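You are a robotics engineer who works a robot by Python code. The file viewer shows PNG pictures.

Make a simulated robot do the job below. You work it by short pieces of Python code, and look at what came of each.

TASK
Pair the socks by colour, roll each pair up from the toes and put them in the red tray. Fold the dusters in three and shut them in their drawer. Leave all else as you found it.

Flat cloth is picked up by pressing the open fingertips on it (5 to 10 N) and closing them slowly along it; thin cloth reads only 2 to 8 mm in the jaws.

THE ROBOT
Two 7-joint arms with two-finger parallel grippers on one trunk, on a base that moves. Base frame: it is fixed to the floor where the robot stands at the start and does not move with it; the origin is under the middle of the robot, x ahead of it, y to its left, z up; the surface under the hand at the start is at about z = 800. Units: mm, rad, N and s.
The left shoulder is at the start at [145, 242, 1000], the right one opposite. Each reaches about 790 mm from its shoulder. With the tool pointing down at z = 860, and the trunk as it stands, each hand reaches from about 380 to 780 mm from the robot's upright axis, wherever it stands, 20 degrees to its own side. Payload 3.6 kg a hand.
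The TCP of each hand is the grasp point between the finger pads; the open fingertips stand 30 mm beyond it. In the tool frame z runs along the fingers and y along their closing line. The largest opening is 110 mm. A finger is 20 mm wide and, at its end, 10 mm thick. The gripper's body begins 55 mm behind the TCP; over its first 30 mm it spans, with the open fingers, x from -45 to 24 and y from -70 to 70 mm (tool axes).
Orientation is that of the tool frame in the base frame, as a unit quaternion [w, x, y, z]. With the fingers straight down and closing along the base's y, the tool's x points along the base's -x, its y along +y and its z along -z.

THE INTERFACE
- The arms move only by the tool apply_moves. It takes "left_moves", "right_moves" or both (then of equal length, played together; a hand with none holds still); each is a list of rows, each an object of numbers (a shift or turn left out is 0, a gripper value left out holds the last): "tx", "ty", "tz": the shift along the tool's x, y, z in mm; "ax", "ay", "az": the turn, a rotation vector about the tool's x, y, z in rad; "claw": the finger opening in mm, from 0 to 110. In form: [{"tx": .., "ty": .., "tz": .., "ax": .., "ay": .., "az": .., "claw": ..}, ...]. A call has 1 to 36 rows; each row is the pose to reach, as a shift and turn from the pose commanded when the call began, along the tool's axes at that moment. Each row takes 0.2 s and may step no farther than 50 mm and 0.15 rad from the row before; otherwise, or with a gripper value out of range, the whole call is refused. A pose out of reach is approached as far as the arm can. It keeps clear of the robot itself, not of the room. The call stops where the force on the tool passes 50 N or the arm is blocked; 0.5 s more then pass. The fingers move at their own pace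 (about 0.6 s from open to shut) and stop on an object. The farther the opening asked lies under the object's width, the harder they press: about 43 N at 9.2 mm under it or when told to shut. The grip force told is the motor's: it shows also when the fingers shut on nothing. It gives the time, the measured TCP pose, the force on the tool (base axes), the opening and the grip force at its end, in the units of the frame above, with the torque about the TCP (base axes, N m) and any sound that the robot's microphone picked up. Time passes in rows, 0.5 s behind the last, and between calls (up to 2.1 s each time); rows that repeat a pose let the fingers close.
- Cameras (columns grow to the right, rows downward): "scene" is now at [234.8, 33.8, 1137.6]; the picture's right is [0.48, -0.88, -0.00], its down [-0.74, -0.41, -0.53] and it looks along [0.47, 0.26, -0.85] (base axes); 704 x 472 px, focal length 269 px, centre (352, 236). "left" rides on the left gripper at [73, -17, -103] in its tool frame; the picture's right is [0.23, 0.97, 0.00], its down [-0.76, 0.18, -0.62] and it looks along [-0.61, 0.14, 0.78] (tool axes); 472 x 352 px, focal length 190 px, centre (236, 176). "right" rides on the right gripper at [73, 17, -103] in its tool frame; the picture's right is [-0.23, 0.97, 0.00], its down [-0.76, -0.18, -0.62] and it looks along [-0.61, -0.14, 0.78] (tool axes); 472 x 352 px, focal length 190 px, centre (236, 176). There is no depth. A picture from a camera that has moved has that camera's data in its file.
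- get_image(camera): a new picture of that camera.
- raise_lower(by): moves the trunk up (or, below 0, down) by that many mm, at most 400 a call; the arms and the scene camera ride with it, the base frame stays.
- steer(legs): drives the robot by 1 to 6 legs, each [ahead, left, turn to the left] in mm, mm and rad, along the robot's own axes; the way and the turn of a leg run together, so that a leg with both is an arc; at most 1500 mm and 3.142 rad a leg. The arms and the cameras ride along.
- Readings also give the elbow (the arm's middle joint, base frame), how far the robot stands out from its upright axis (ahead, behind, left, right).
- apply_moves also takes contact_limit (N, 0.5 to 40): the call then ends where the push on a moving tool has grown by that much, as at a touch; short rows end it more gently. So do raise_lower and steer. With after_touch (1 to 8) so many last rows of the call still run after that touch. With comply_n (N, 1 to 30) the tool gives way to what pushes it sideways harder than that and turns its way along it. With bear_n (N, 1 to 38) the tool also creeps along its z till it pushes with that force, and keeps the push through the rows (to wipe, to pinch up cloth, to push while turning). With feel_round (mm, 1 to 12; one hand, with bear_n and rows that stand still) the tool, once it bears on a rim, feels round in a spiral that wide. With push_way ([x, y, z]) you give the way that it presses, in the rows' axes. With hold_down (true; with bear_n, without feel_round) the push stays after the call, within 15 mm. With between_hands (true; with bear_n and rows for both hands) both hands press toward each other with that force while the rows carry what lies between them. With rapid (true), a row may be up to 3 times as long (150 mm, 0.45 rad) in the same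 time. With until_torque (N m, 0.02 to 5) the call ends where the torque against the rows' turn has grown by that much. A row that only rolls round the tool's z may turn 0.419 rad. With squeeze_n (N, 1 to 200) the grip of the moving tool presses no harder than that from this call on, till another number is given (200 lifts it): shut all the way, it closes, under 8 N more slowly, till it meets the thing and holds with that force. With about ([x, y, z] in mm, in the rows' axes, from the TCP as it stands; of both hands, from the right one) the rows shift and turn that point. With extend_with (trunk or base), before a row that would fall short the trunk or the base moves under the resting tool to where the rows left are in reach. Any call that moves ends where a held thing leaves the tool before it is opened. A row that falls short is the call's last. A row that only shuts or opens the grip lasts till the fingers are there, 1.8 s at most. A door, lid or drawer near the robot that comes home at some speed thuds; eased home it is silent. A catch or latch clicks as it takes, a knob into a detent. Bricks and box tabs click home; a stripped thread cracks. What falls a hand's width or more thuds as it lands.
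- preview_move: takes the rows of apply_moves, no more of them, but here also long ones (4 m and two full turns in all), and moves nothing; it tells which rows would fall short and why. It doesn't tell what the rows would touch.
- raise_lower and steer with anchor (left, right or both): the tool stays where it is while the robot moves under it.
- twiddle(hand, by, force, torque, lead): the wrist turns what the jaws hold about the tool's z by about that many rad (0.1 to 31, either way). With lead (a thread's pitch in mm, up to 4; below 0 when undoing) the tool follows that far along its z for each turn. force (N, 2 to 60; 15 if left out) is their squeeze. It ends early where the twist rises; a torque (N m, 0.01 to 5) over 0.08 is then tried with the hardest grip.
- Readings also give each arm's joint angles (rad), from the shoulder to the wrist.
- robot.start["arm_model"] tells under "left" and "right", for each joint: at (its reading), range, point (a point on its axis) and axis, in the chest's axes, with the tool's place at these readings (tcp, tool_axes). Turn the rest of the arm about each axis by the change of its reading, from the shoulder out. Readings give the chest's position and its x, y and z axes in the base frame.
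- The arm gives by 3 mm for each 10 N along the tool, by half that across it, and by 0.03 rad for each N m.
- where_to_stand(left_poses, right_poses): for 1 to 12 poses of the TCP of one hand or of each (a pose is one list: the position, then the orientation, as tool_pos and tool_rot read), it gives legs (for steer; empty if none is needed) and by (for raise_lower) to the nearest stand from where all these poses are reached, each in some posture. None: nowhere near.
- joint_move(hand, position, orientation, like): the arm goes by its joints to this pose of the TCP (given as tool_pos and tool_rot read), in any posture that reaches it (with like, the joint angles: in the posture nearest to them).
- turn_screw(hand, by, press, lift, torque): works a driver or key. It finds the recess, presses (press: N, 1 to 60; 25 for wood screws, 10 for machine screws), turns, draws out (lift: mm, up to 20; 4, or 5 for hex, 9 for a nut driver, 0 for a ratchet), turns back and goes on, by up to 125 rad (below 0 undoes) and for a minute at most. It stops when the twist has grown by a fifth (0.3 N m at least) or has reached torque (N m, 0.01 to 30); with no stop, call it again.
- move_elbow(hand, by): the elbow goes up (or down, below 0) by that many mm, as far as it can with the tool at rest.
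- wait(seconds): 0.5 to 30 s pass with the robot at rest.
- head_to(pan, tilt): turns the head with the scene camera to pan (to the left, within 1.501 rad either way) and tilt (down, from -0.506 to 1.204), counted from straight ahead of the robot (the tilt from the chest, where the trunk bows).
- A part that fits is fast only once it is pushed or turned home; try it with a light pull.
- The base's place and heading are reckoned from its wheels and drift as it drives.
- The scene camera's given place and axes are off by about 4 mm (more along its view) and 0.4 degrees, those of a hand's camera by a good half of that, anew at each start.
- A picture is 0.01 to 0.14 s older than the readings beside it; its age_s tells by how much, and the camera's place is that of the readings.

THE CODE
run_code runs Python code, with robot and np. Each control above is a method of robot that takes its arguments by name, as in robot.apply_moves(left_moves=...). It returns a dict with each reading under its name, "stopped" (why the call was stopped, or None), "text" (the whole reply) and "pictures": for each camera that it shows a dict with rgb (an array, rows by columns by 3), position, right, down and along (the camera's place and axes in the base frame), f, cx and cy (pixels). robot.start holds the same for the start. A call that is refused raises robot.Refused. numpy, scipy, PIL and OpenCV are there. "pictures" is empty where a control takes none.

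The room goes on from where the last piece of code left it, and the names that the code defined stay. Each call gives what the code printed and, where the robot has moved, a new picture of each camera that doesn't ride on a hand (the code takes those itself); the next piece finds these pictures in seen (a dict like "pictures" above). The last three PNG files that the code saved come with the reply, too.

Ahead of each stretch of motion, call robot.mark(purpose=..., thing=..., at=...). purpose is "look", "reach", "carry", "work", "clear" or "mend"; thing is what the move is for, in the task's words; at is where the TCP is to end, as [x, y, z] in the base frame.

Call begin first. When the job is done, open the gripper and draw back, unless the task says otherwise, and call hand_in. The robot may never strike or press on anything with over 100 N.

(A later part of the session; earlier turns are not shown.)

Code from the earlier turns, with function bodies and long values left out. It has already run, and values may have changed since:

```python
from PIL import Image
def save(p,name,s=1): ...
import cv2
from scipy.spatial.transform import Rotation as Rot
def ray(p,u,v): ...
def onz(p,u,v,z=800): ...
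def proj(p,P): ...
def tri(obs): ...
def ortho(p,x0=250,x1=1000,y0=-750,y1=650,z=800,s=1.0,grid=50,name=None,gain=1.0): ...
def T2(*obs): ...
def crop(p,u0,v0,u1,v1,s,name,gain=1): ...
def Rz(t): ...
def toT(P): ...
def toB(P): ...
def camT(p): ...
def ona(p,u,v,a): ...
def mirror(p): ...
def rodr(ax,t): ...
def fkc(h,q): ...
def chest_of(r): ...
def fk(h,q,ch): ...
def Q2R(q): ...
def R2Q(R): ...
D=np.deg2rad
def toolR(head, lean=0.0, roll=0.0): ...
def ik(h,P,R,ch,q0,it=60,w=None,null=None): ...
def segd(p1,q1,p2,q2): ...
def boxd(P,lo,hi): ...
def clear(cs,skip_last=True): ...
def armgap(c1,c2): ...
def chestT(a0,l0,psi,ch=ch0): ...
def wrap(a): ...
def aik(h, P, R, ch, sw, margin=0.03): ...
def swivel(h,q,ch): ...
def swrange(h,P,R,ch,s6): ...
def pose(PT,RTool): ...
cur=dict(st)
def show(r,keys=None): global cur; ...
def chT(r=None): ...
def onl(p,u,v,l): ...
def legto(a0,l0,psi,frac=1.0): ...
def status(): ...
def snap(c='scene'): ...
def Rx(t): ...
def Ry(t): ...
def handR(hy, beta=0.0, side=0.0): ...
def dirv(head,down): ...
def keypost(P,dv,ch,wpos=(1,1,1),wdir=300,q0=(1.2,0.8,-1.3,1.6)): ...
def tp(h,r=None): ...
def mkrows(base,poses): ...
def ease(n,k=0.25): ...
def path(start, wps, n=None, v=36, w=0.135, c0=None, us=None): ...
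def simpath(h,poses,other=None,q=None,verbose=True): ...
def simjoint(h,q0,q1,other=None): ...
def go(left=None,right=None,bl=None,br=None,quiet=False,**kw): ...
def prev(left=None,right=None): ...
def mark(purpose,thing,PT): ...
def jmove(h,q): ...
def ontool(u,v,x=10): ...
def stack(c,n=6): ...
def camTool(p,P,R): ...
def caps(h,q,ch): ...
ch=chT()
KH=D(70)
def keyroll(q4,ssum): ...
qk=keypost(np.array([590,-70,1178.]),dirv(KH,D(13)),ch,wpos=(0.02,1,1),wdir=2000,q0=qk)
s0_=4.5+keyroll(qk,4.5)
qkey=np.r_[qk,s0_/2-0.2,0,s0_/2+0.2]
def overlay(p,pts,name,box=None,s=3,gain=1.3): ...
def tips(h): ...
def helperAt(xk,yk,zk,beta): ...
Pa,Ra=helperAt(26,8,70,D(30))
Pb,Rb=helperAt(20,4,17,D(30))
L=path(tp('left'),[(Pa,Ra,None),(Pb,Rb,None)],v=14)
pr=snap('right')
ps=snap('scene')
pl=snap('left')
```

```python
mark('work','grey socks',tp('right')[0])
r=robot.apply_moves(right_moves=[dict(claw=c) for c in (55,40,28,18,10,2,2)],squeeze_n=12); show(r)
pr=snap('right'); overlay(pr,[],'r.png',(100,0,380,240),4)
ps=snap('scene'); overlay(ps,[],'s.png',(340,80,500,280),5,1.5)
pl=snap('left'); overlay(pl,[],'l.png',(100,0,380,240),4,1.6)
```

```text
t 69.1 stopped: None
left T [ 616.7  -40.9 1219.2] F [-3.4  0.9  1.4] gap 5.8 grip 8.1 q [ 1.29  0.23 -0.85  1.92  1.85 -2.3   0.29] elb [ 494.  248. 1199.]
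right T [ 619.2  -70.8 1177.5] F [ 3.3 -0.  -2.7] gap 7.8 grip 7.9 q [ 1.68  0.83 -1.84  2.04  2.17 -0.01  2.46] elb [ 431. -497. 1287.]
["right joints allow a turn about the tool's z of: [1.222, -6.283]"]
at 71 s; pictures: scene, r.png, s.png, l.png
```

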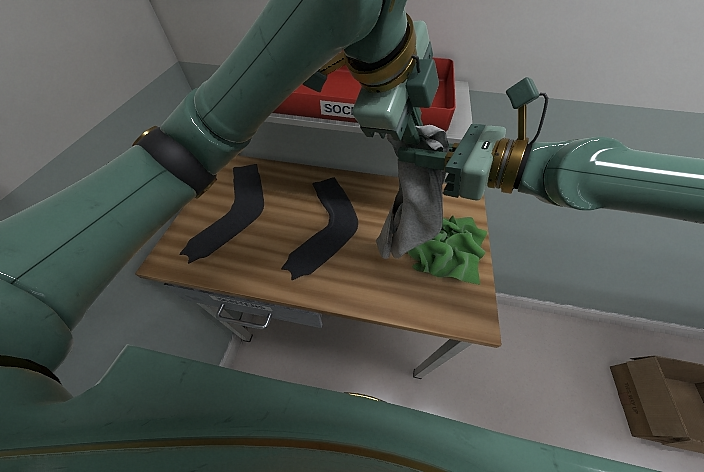

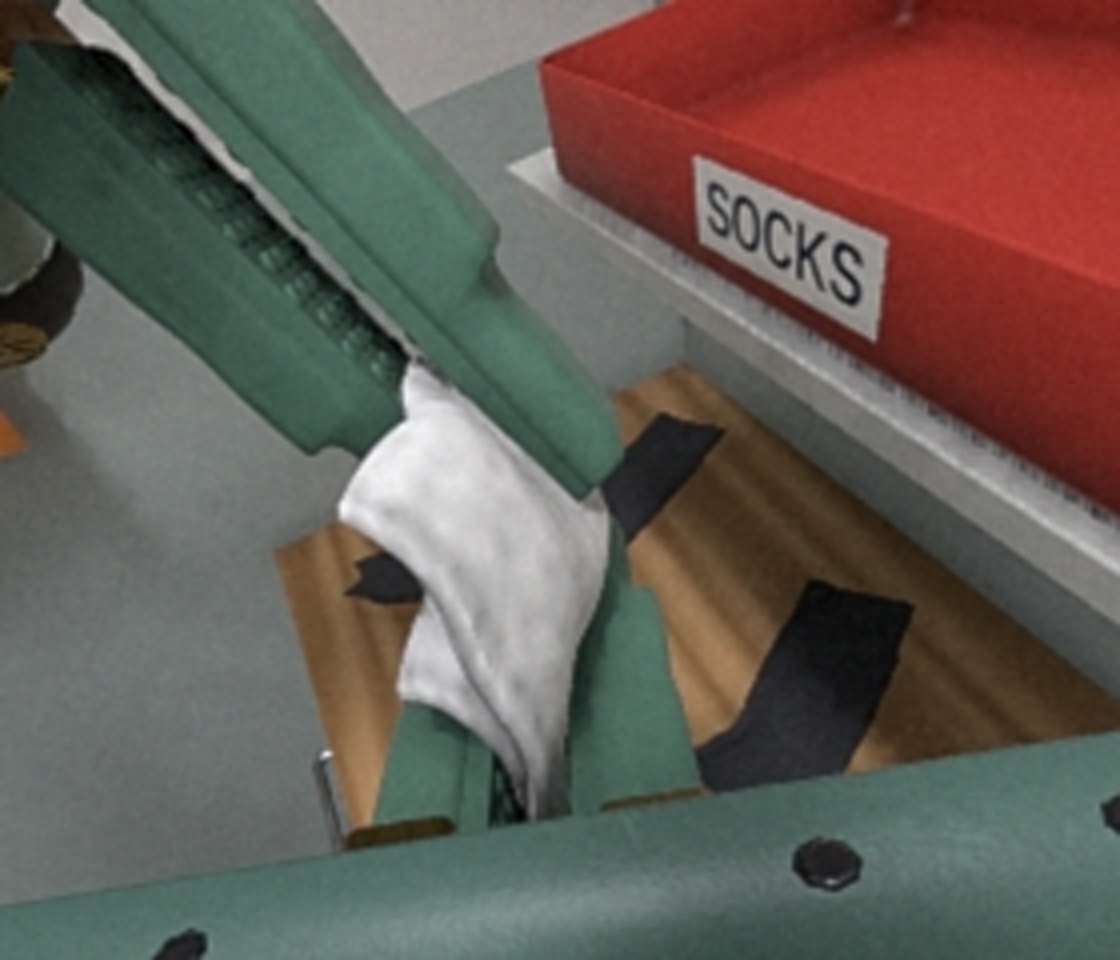

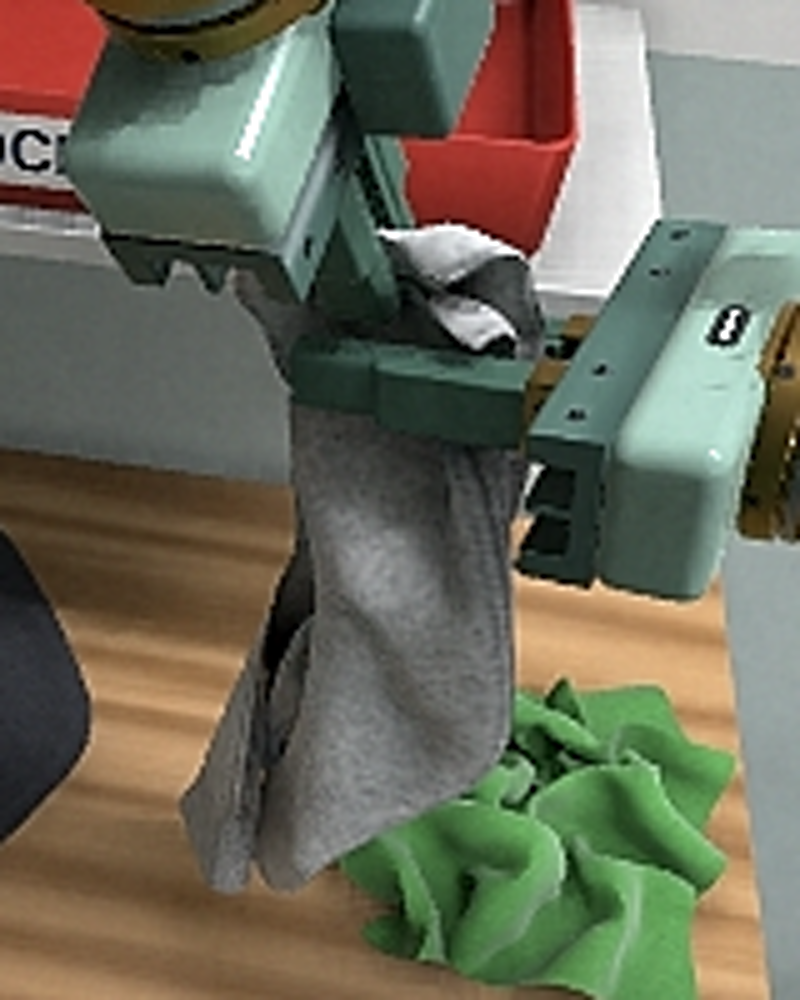

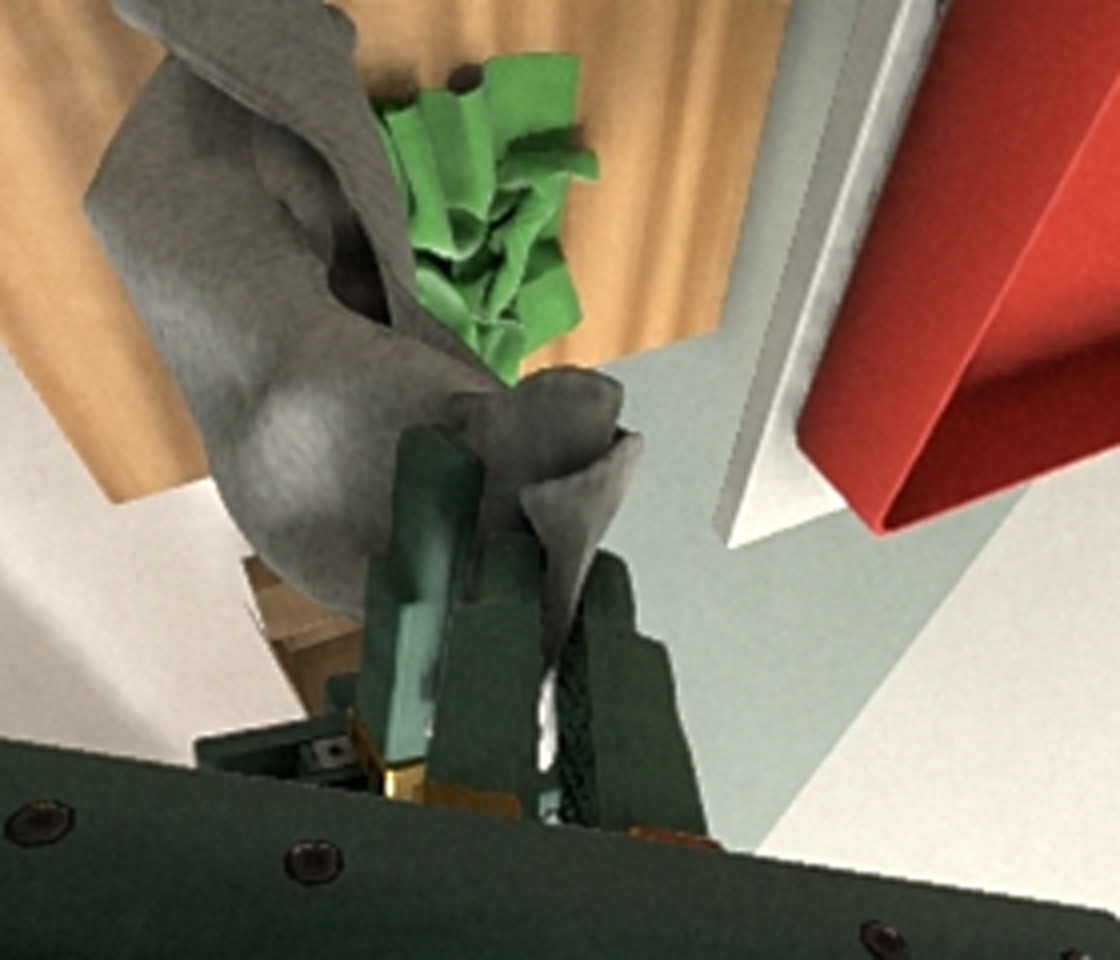

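```python
P,R=tp('left')
Pw,Rw=helperAt(40,0,105,D(18))
L=[(P,R,13),(P-2*R[:,2],R,16)]+path((P-2*R[:,2],R),[(P-30*R[:,2]+5*R[:,0],R,25),(Pw,Rw,70)],c0=16,v=25)
simpath('left',L)
mark('clear','grey socks',Pw)
go(L)
def views(sbox=(330,70,510,280)):
    global pr,ps,pl
    pr=snap('right'); overlay(pr,[],'r.png',(60,0,420,260),3,1.2)
    ps=snap('scene'); overlay(ps,[],'s.png',sbox,5,1.5)
    pl=snap('left'); overlay(pl,[],'l.png',(60,0,420,260),3,1.4)
views()
```

```text
sim left 10 rows err 0.0 gap 2 {'shelf': 106, 'tray': 105} qend [ 1.35  0.39 -0.79  1.72  2.17 -2.38  0.11]
t 73.8 stopped: None
left T [ 651.5   42.5 1221.5] F [-0.3 -0.1  0.1] gap 70.2 grip 0.1 q [ 1.35  0.39 -0.78  1.72  2.17 -2.39  0.12] elb [ 488.  295. 1220.]
right T [ 618.6  -70.  1177.5] F [ 0.1  1.  -1.5] gap 6.1 grip 12.4 q [ 1.68  0.83 -1.84  2.04  2.17  0.    2.46] elb [ 431. -497. 1286.]
["left joints allow a turn about the tool's z of: [3.316, -4.014]"]
at 76 s; pictures: scene, r.png, s.png, l.png
```

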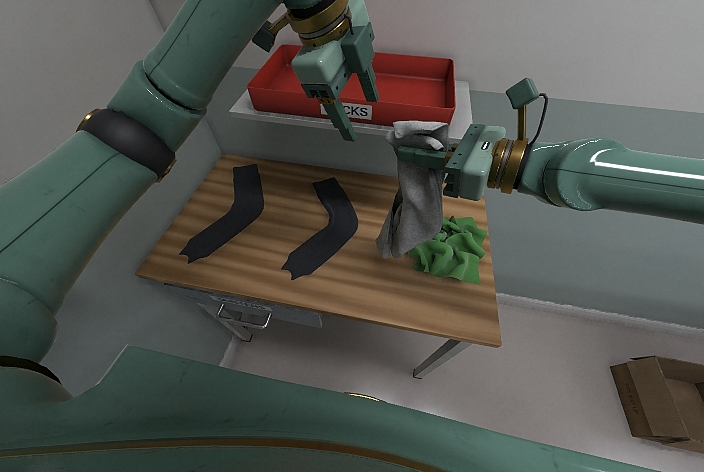

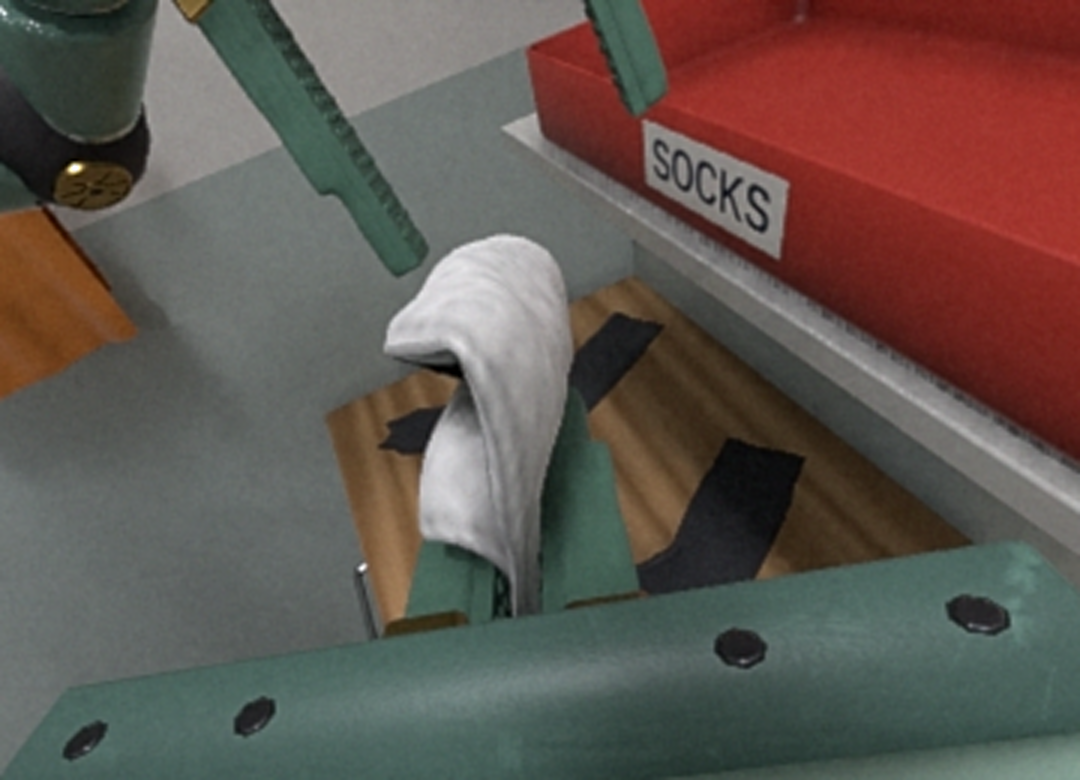

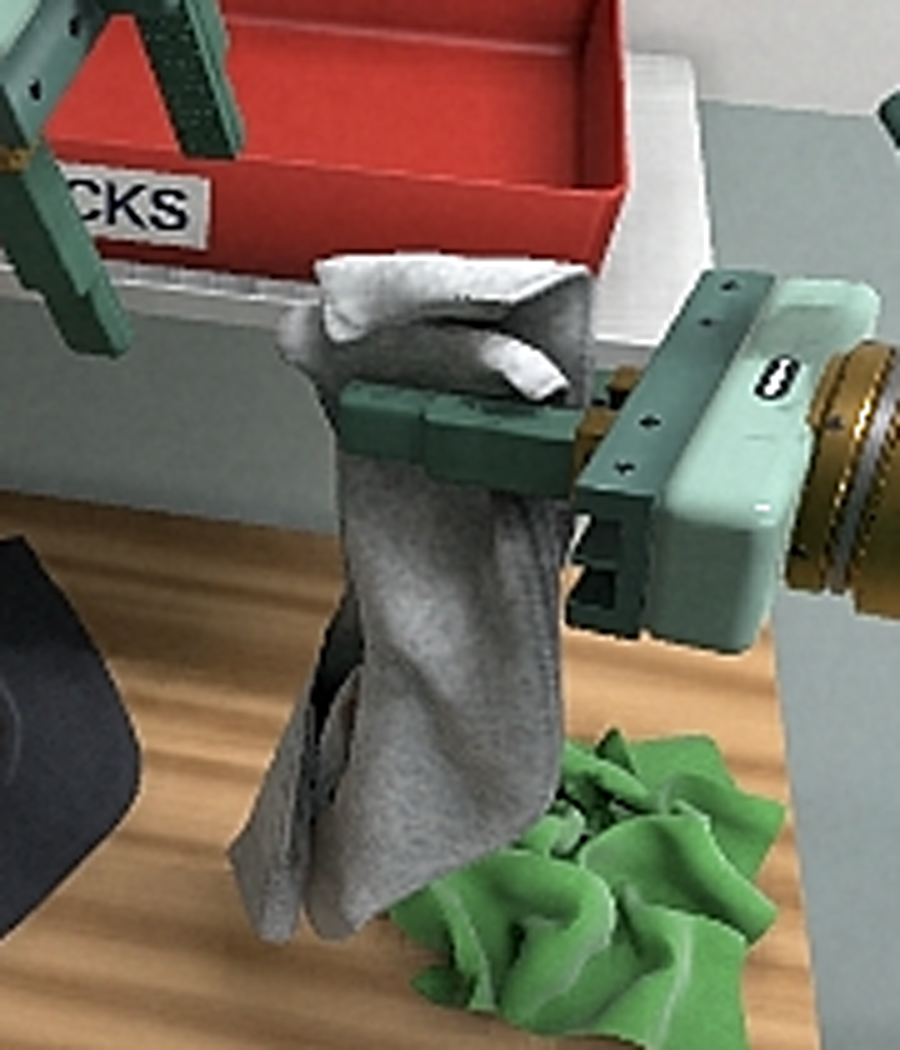

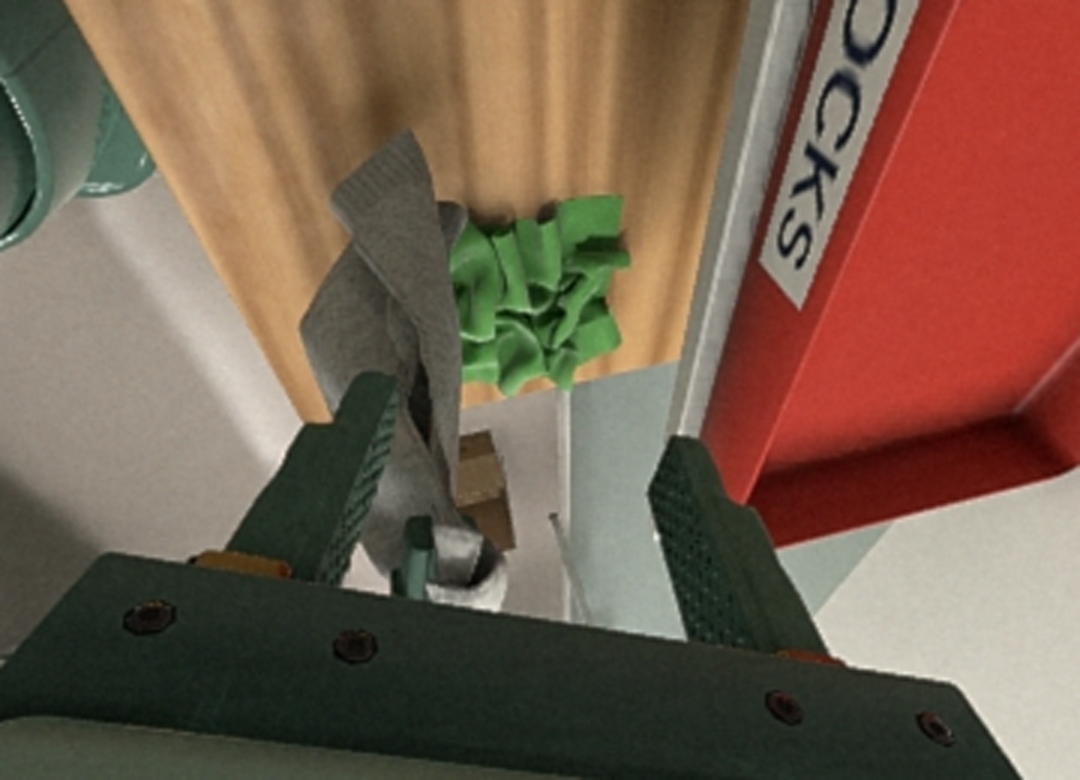

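```python
def spinrows(total,step=0.33):
    n=int(np.ceil(abs(total)/step/0.8)); return [dict(az=float(total*s)) for s in ease(n,0.2)]
rows=spinrows(-6.0); print(len(rows),np.abs(np.diff([x['az'] for x in rows])).max())
t=robot.preview_move(right_moves=rows)['text']; print(t)
if 'every row' in t:
    mark('work','grey socks',tp('right')[0])
    r=robot.apply_moves(right_moves=rows); show(r); status()
    views()
```

```text
23 0.29916234543278897
every row is in reach
t 82.8 stopped: None
left T [ 651.1   42.1 1221. ] F [-0.2 -0.1  0. ] gap 70.2 grip 0.0 q [ 1.35  0.39 -0.78  1.72  2.17 -2.39  0.12] elb [ 488.  295. 1220.]
right T [ 618.1  -70.2 1178. ] F [ 0.   0.6 -1.4] gap 6.2 grip 13.4 q [ 1.7   0.82 -1.85  2.04 -0.82 -0.   -0.55] elb [ 431. -497. 1290.]
["right joints allow a turn about the tool's z of: [6.283, -4.363]"]
left swivel -39 {'shelf': 107, 'tray': 106, 'brL': 296, 'brR': 263, 'wallL': 243, 'wallB': 282, 'table': 358, 'towel': 159}
right swivel 10 {'shelf': 97, 'tray': 112, 'brL': 394, 'brR': 207, 'wallL': 638, 'wallB': 327, 'table': 336, 'towel': 573}
gap 70 base [147. -44.   0.] -0.001
at 84 s; pictures: scene, r.png, s.png, l.png
```

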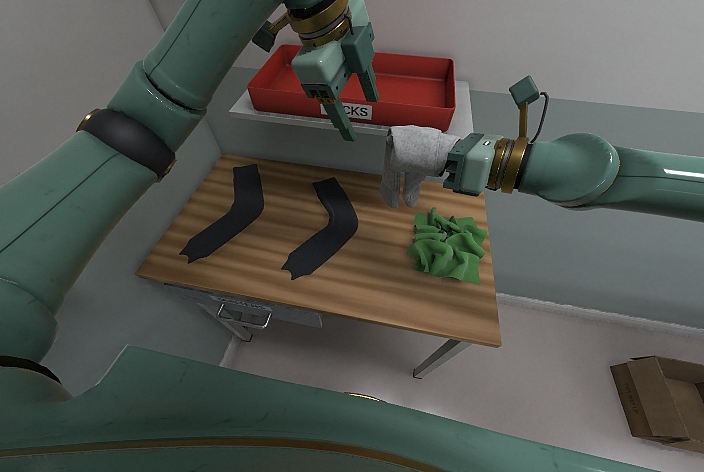

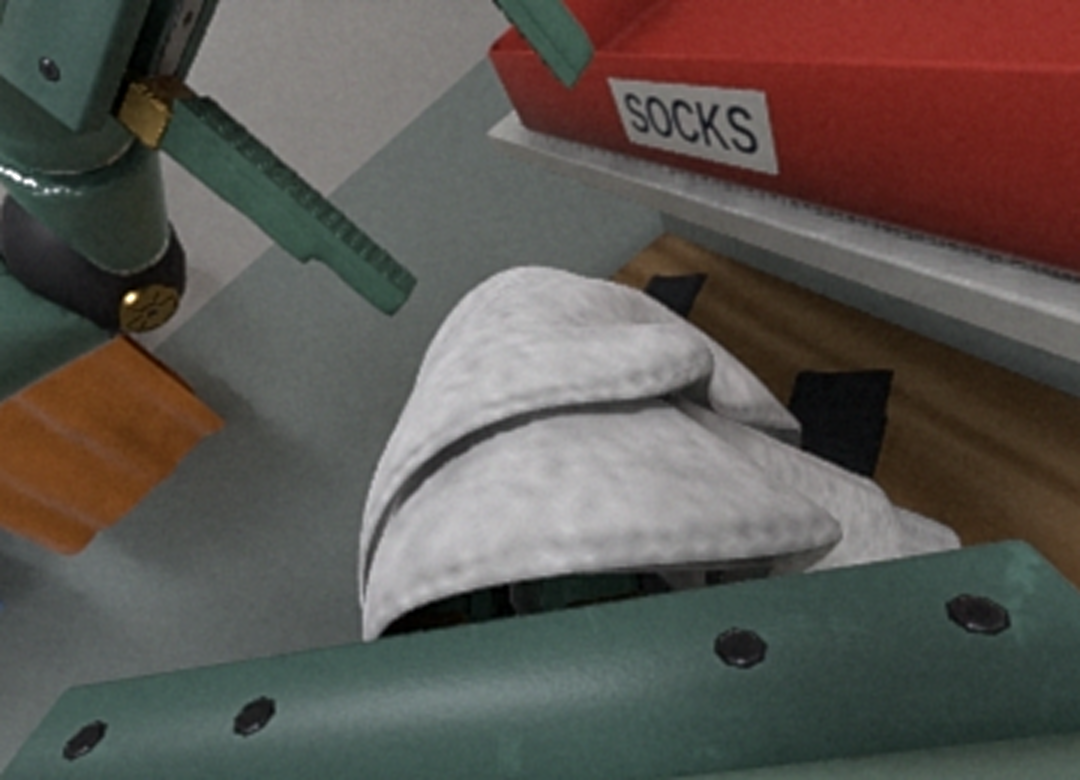

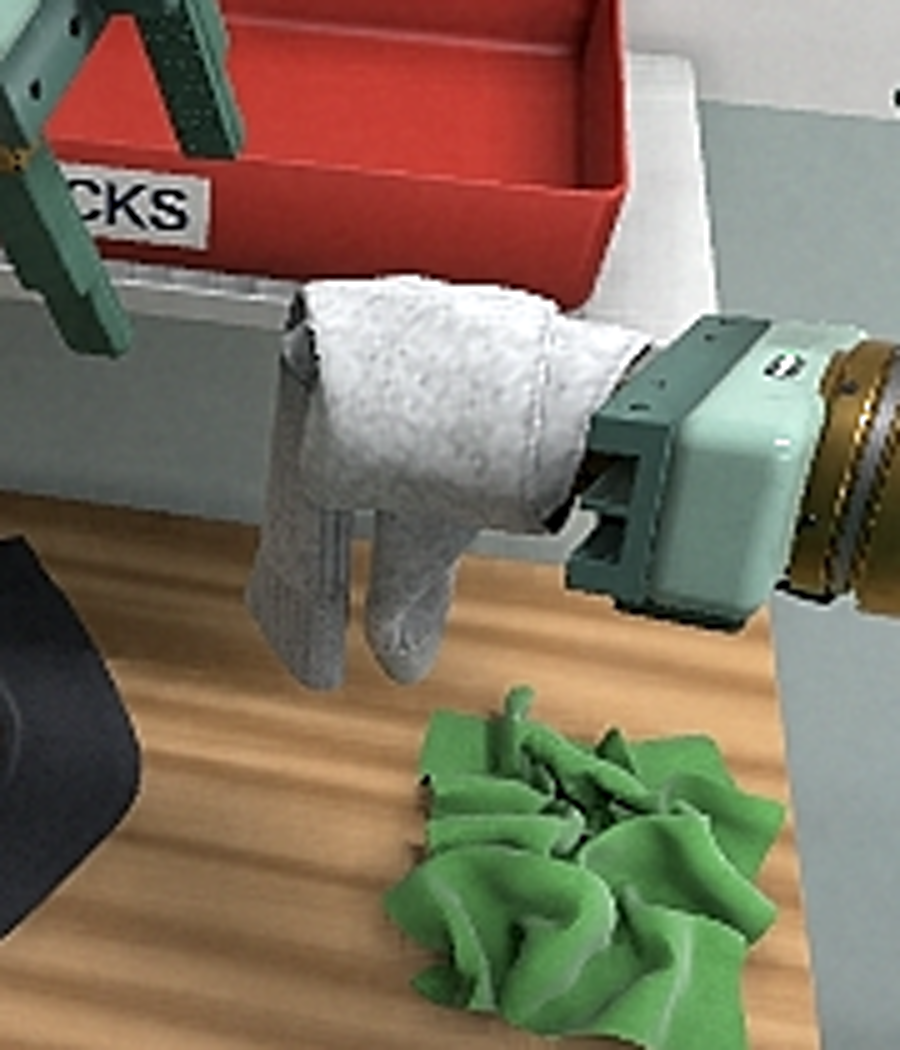

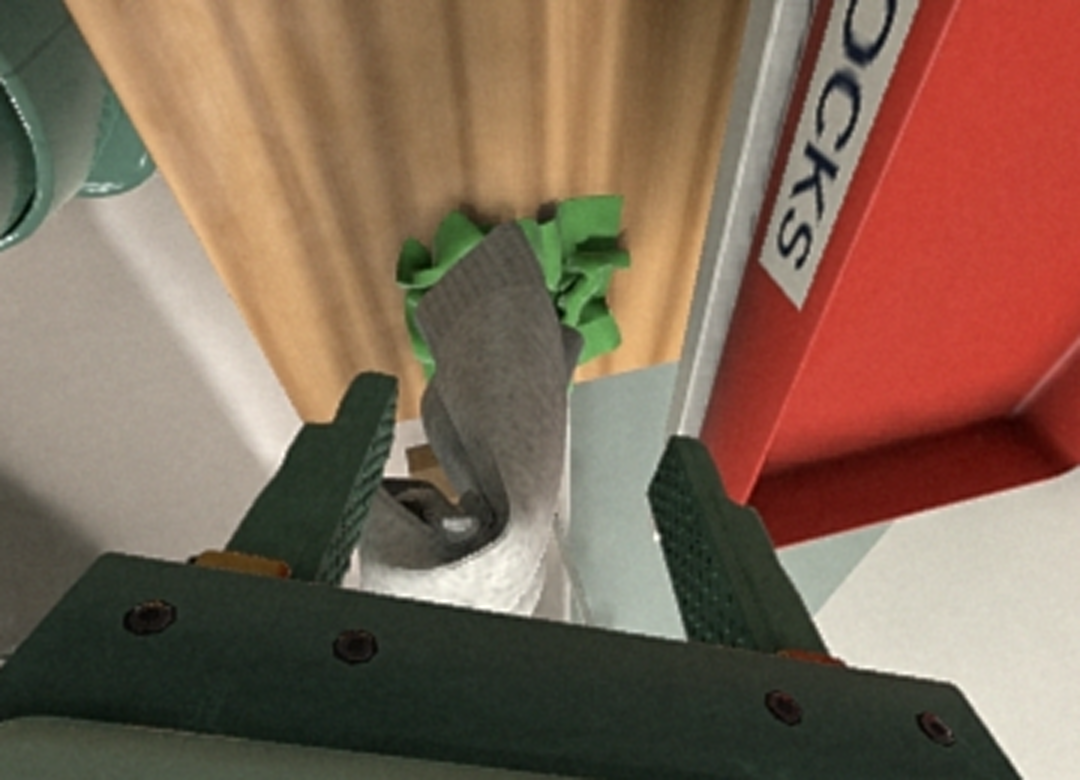

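```python
qn=np.array(cur['right_joint angles'])
qk2=keypost(np.array([620,-70,1215.]),dirv(KH,D(1)),chT(),wpos=(0.02,1,1),wdir=2000,q0=qn[:4])
q1=np.r_[qk2,-1.95,0,-1.8]; print(q1.round(2), keyroll(qk2,0)-keyroll(qn[:4],0))
simjoint('right',qn,q1)
mark('work','grey socks',fk('right',q1,chT())[0])
r=jmove('right',q1)
views()
```

```text
[ 1.38  0.88 -1.48  2.11 -1.95  0.   -1.8 ] -0.12999115825329177
0.0 [ 617.  -71. 1178.] [ 0.33  0.91 -0.23] gap 70 {'shelf': 97, 'tray': 112}
0.12 [ 615.  -68. 1182.] [ 0.33  0.92 -0.2 ] gap 67 {'shelf': 104, 'tray': 112}
0.25 [ 612.  -66. 1187.] [ 0.33  0.93 -0.17] gap 65 {'shelf': 116, 'tray': 117}
0.38 [ 610.  -65. 1192.] [ 0.33  0.93 -0.15] gap 64 {}
0.5 [ 608.  -65. 1197.] [ 0.33  0.94 -0.12] gap 64 {}
0.62 [ 606.  -65. 1201.] [ 0.33  0.94 -0.09] gap 64 {}
0.75 [ 605.  -66. 1206.] [ 0.33  0.94 -0.07] gap 66 {}
0.88 [ 604.  -68. 1211.] [ 0.34  0.94 -0.04] gap 68 {}
1.0 [ 603.  -70. 1215.] [ 0.34  0.94 -0.02] gap 70 {}
Traceback (most recent call last):
  File "code32", line 7, in <module>
    r=jmove('right',q1)
  File "code15", line 64, in jmove
    r=robot.joint_move(hand=h,position=[float(x) for x in toB(p)],orientation=R2Q(RT@R),like=[float(x) for x in q]); show(r); return r
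Refused: it found no way there; nothing moved
at 84 s; pictures: scene
```

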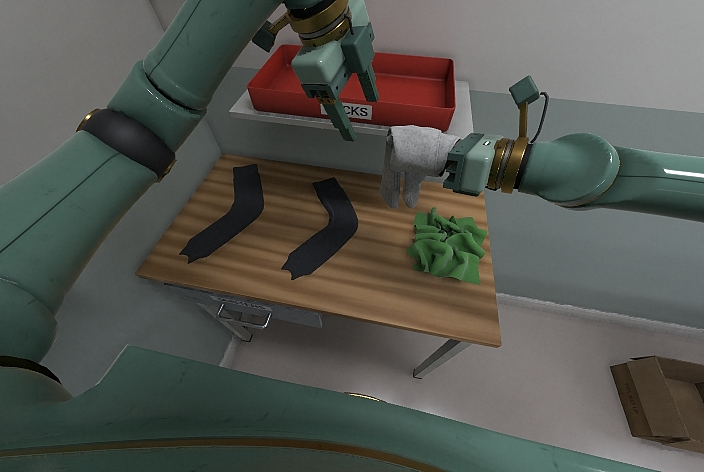

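```python
def jrows(h,q0,q1,n):
    ch=chT(); P0,R0=tp(h); p0,r0,_,_=fk(h,q0,ch); out=[]
    for s in ease(n,0.15):
        p,R,_,_=fk(h,q0+(q1-q0)*s,ch); out.append((p+(P0-p0),R0@r0.T@R,None))
    return out
def rows_unwrapped(h,poses):
    return mkrows(tp(h),poses)
Rr=jrows('right',qn,q1,22)
print(max(Rot.from_matrix(Rr[i][1].T@Rr[i+1][1]).magnitude() for i in range(21)))
prev(None,Rr)
# with a further roll to the end of the range
P,R,_=Rr[-1]
Rr2=Rr+[(P,R@Rz(-0.14*k),None) for k in range(1,14)]
try: prev(None,Rr2)
except Exception as e: print(e)
```

```text
0.11256181762930528
preview: every row is in reach
preview: every row is in reach
at 84 s; pictures: scene
```

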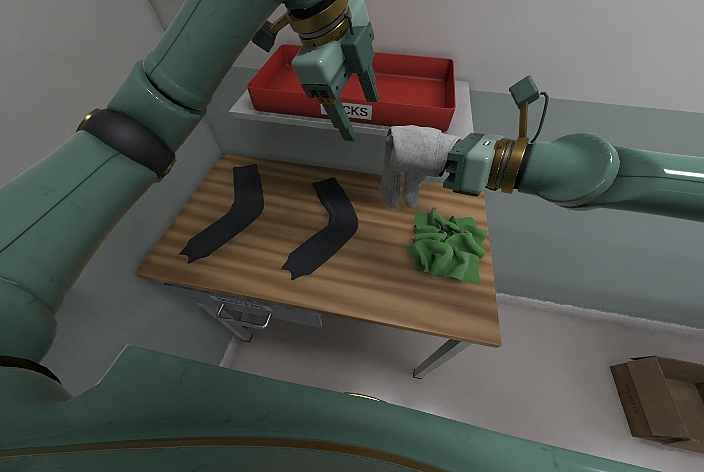

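```python
Rr=jrows('right',qn,q1,18)
mark('work','grey socks',Rr[-1][0])
go(None,Rr); status()
views()
```

```text
t 88.6 stopped: None
left T [ 651.1   42.3 1221. ] F [ 0.5 -0.4  0.4] gap 70.2 grip 0.1 q [ 1.35  0.39 -0.78  1.72  2.17 -2.39  0.12] elb [ 487.  295. 1220.]
right T [ 603.9  -69.5 1214.6] F [ 0.2  1.  -1.7] gap 6.2 grip 13.7 q [ 1.35  0.88 -1.46  2.11 -1.92  0.01 -1.85] elb [ 412. -509. 1226.]
["right joints allow a turn about the tool's z of: [6.283, -2.094]"]
left swivel -39 {'shelf': 107, 'tray': 106, 'brL': 295, 'brR': 263, 'wallL': 243, 'wallB': 282, 'table': 358, 'towel': 159}
right swivel -5 {'shelf': 131, 'tray': 146, 'brL': 410, 'brR': 243, 'wallL': 637, 'wallB': 358, 'table': 338, 'towel': 568}
gap 71 base [147. -44.   0.] -0.001
at 91 s; pictures: scene, r.png, s.png, l.png
```

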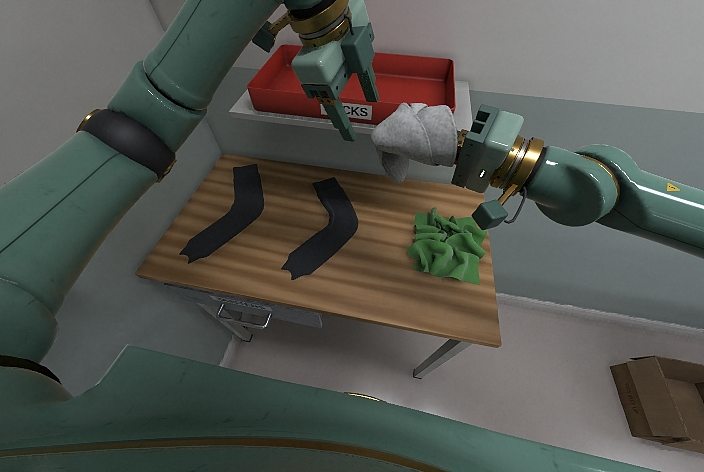

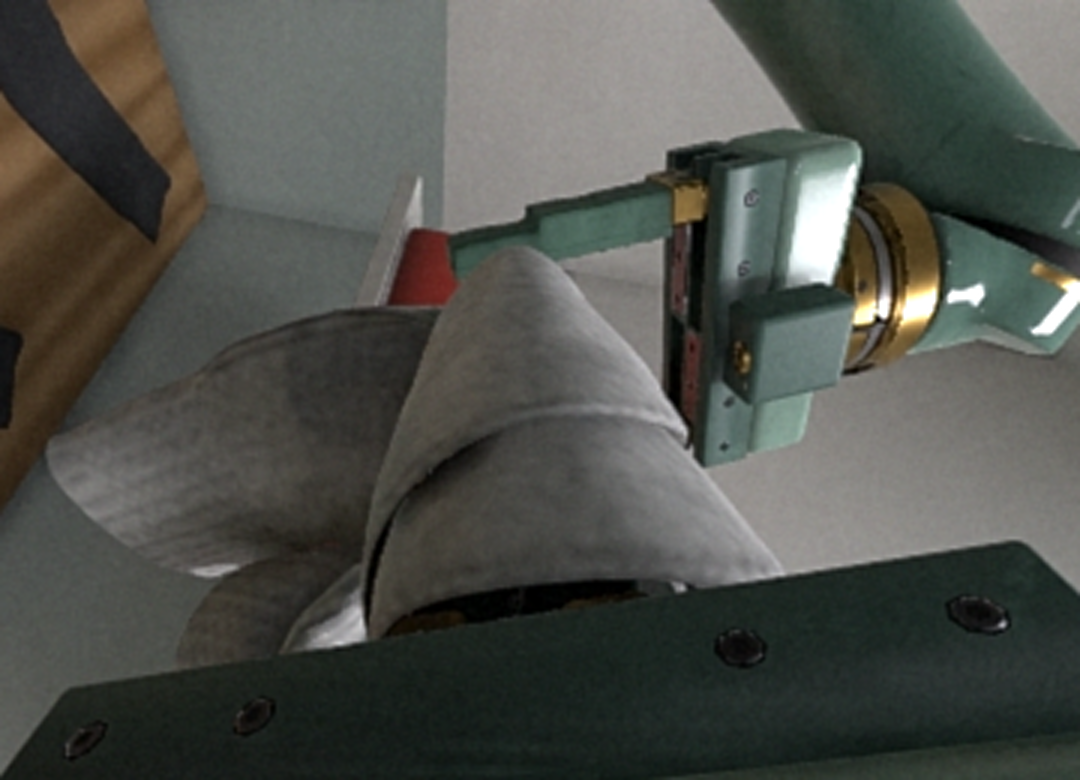

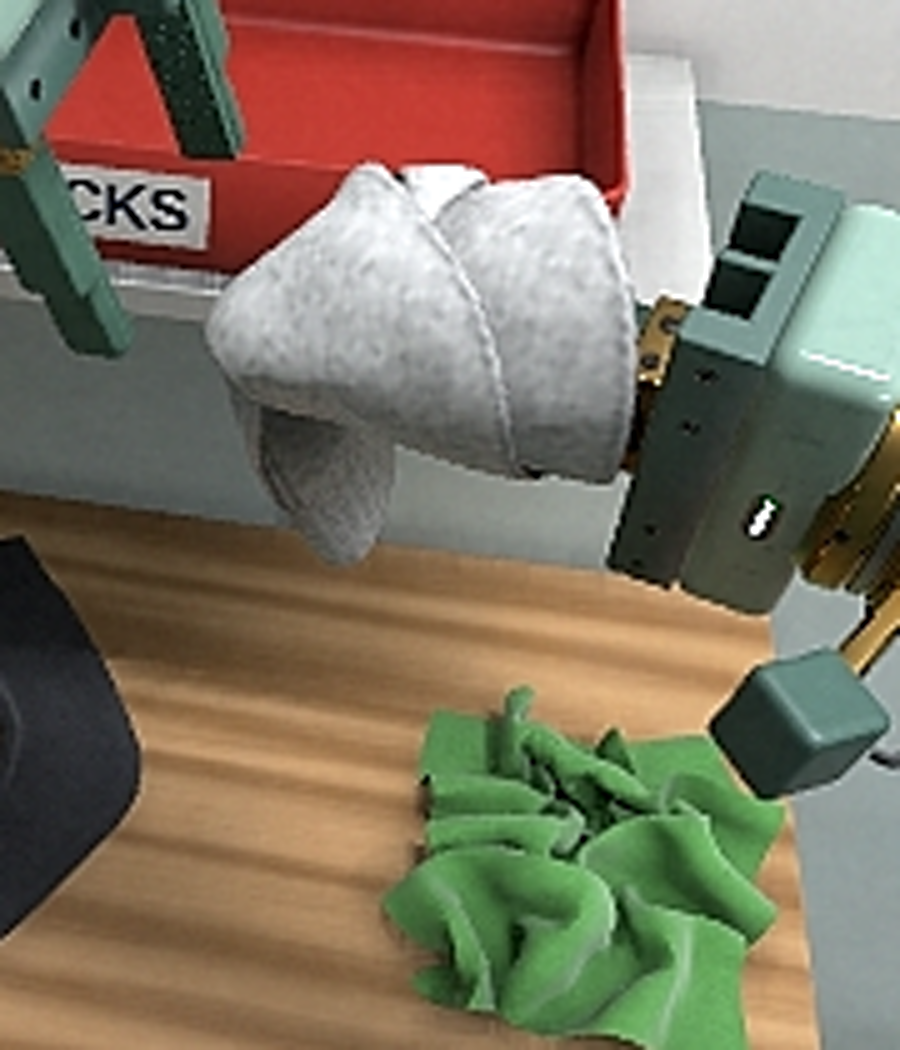

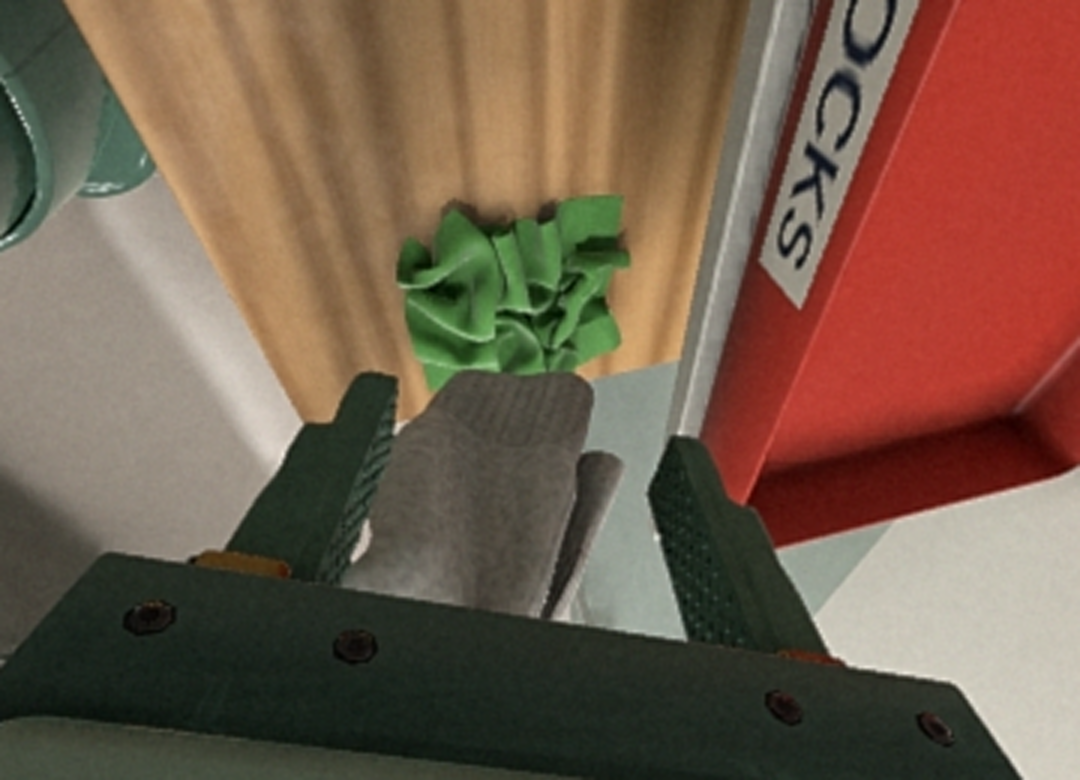

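```python
def kr0(q4):
    return wrap(keyroll(q4,0)-4.5)+4.5
def wrapangle(q): return kr0(q[:4])-(q[4]+q[6])
qn=np.array(cur['right_joint angles']); print('wrap now',wrapangle(qn))
qa=keypost(np.array([600,-85,1320.]),dirv(D(66),D(-30)),chT(),wpos=(0.02,1,1),wdir=2000,q0=qn[:4])
sm=kr0(qa)-5.0; qA=np.r_[qa,sm/2,0,sm/2]; print(qA.round(2),kr0(qa))
Rr=jrows('right',qn,qA,28)
print(max(Rot.from_matrix(Rr[i][1].T@Rr[i+1][1]).magnitude() for i in range(27)),Rr[-1][0])
P,R=tp('left')
L=path((P,R),[(P+[0,60,10],R,70)],c0=70,n=12)
ql=simpath('left',L); simjoint('right',qn,qA,other=ql)
prev(L,Rr)
```

```text
wrap now 8.258453005389944
[ 0.73  0.64 -0.73  2.24 -0.39  0.   -0.39] 4.218559173936654
0.12719266141218297 [ 571.89251612  -84.84471446 1319.47933338]
sim left 12 rows err 0.0 gap 73 {'shelf': 106, 'tray': 105, 'towel': 116} qend [ 1.34  0.53 -0.73  1.74  2.28 -2.42  0.05]
0.0 [ 603.  -70. 1215.] [ 0.34  0.94 -0.01] gap 126 {}
0.12 [ 593.  -59. 1229.] [0.32 0.95 0.05] gap 120 {}
0.25 [ 585.  -52. 1243.] [0.3  0.95 0.12] gap 113 {}
0.38 [ 578.  -49. 1257.] [0.29 0.94 0.18] gap 104 {}
0.5 [ 573.  -49. 1272.] [0.29 0.92 0.25] gap 100 {}
0.62 [ 570.  -53. 1286.] [0.29 0.9  0.32] gap 102 {}
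0.75 [ 569.  -60. 1299.] [0.31 0.87 0.38] gap 108 {}
0.88 [ 569.  -71. 1310.] [0.33 0.83 0.44] gap 119 {}
1.0 [ 571.  -85. 1320.] [0.35 0.79 0.5 ] gap 133 {}
preview: right hand would fall short: row 27, 28 (row 27: joint 5, 7 at its end (1 is at the shoulder); short by 0.0 mm and 1.588 rad; another posture of the arm reaches the last pose; with extend_with the robot looks for a place from which the rows are in reach)
at 93 s; pictures: scene
```

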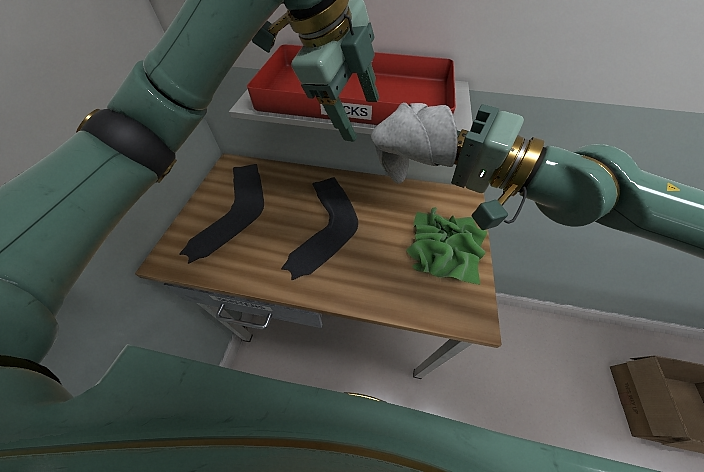

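```python
def mkrows(base,poses):
    P0,R0=base; rows=[]; last=np.zeros(3)
    for P,R,c in poses:
        t=R0.T@(np.asarray(P,float)-P0); a=Rot.from_matrix(R0.T@R).as_rotvec(); n=np.linalg.norm(a)
        if n>1e-6:
            a=min([a*(1+2*np.pi*k/n) for k in (-1,0,1)],key=lambda x:np.linalg.norm(x-last))
        last=a
        d=dict(tx=float(t[0]),ty=float(t[1]),tz=float(t[2]),ax=float(a[0]),ay=float(a[1]),az=float(a[2]))
        if c is not None: d['claw']=float(np.clip(c,0,110))
        rows.append(d)
    return rows
if 'every row' in prev(L,Rr):
    mark('mend','grey socks',Rr[-1][0])
    go(L,Rr); status(); print('wrap',wrapangle(np.array(cur['right_joint angles'])))
    views((300,0,560,280))
```

```text
preview: every row is in reach
t 101.5 stopped: None
left T [ 650.7  102.1 1231.5] F [-0.4 -0.2  0.3] gap 70.2 grip 0.0 q [ 1.35  0.54 -0.75  1.75  2.27 -2.4   0.04] elb [ 470.  339. 1228.]
right T [ 572.6  -84.7 1320.2] F [-0.   1.1 -1.6] gap 6.1 grip 12.9 q [ 0.73  0.64 -0.73  2.23 -0.28  0.   -0.5 ] elb [ 377. -458. 1093.]
["left joints allow a turn about the tool's z of: [3.316, -3.316]", "right joints allow a turn about the tool's z of: [6.283, -5.061]"]
left swivel -38 {'shelf': 114, 'tray': 109, 'brL': 278, 'brR': 305, 'wallL': 198, 'wallB': 283, 'table': 366, 'towel': 113}
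right swivel -39 {'shelf': 182, 'tray': 183, 'brL': 482, 'brR': 281, 'wallL': 655, 'wallB': 365, 'table': 272, 'towel': 586}
gap 131 base [147. -44.   0.] -0.001
wrap 4.996186736241882
at 103 s; pictures: scene, r.png, s.png, l.png
```

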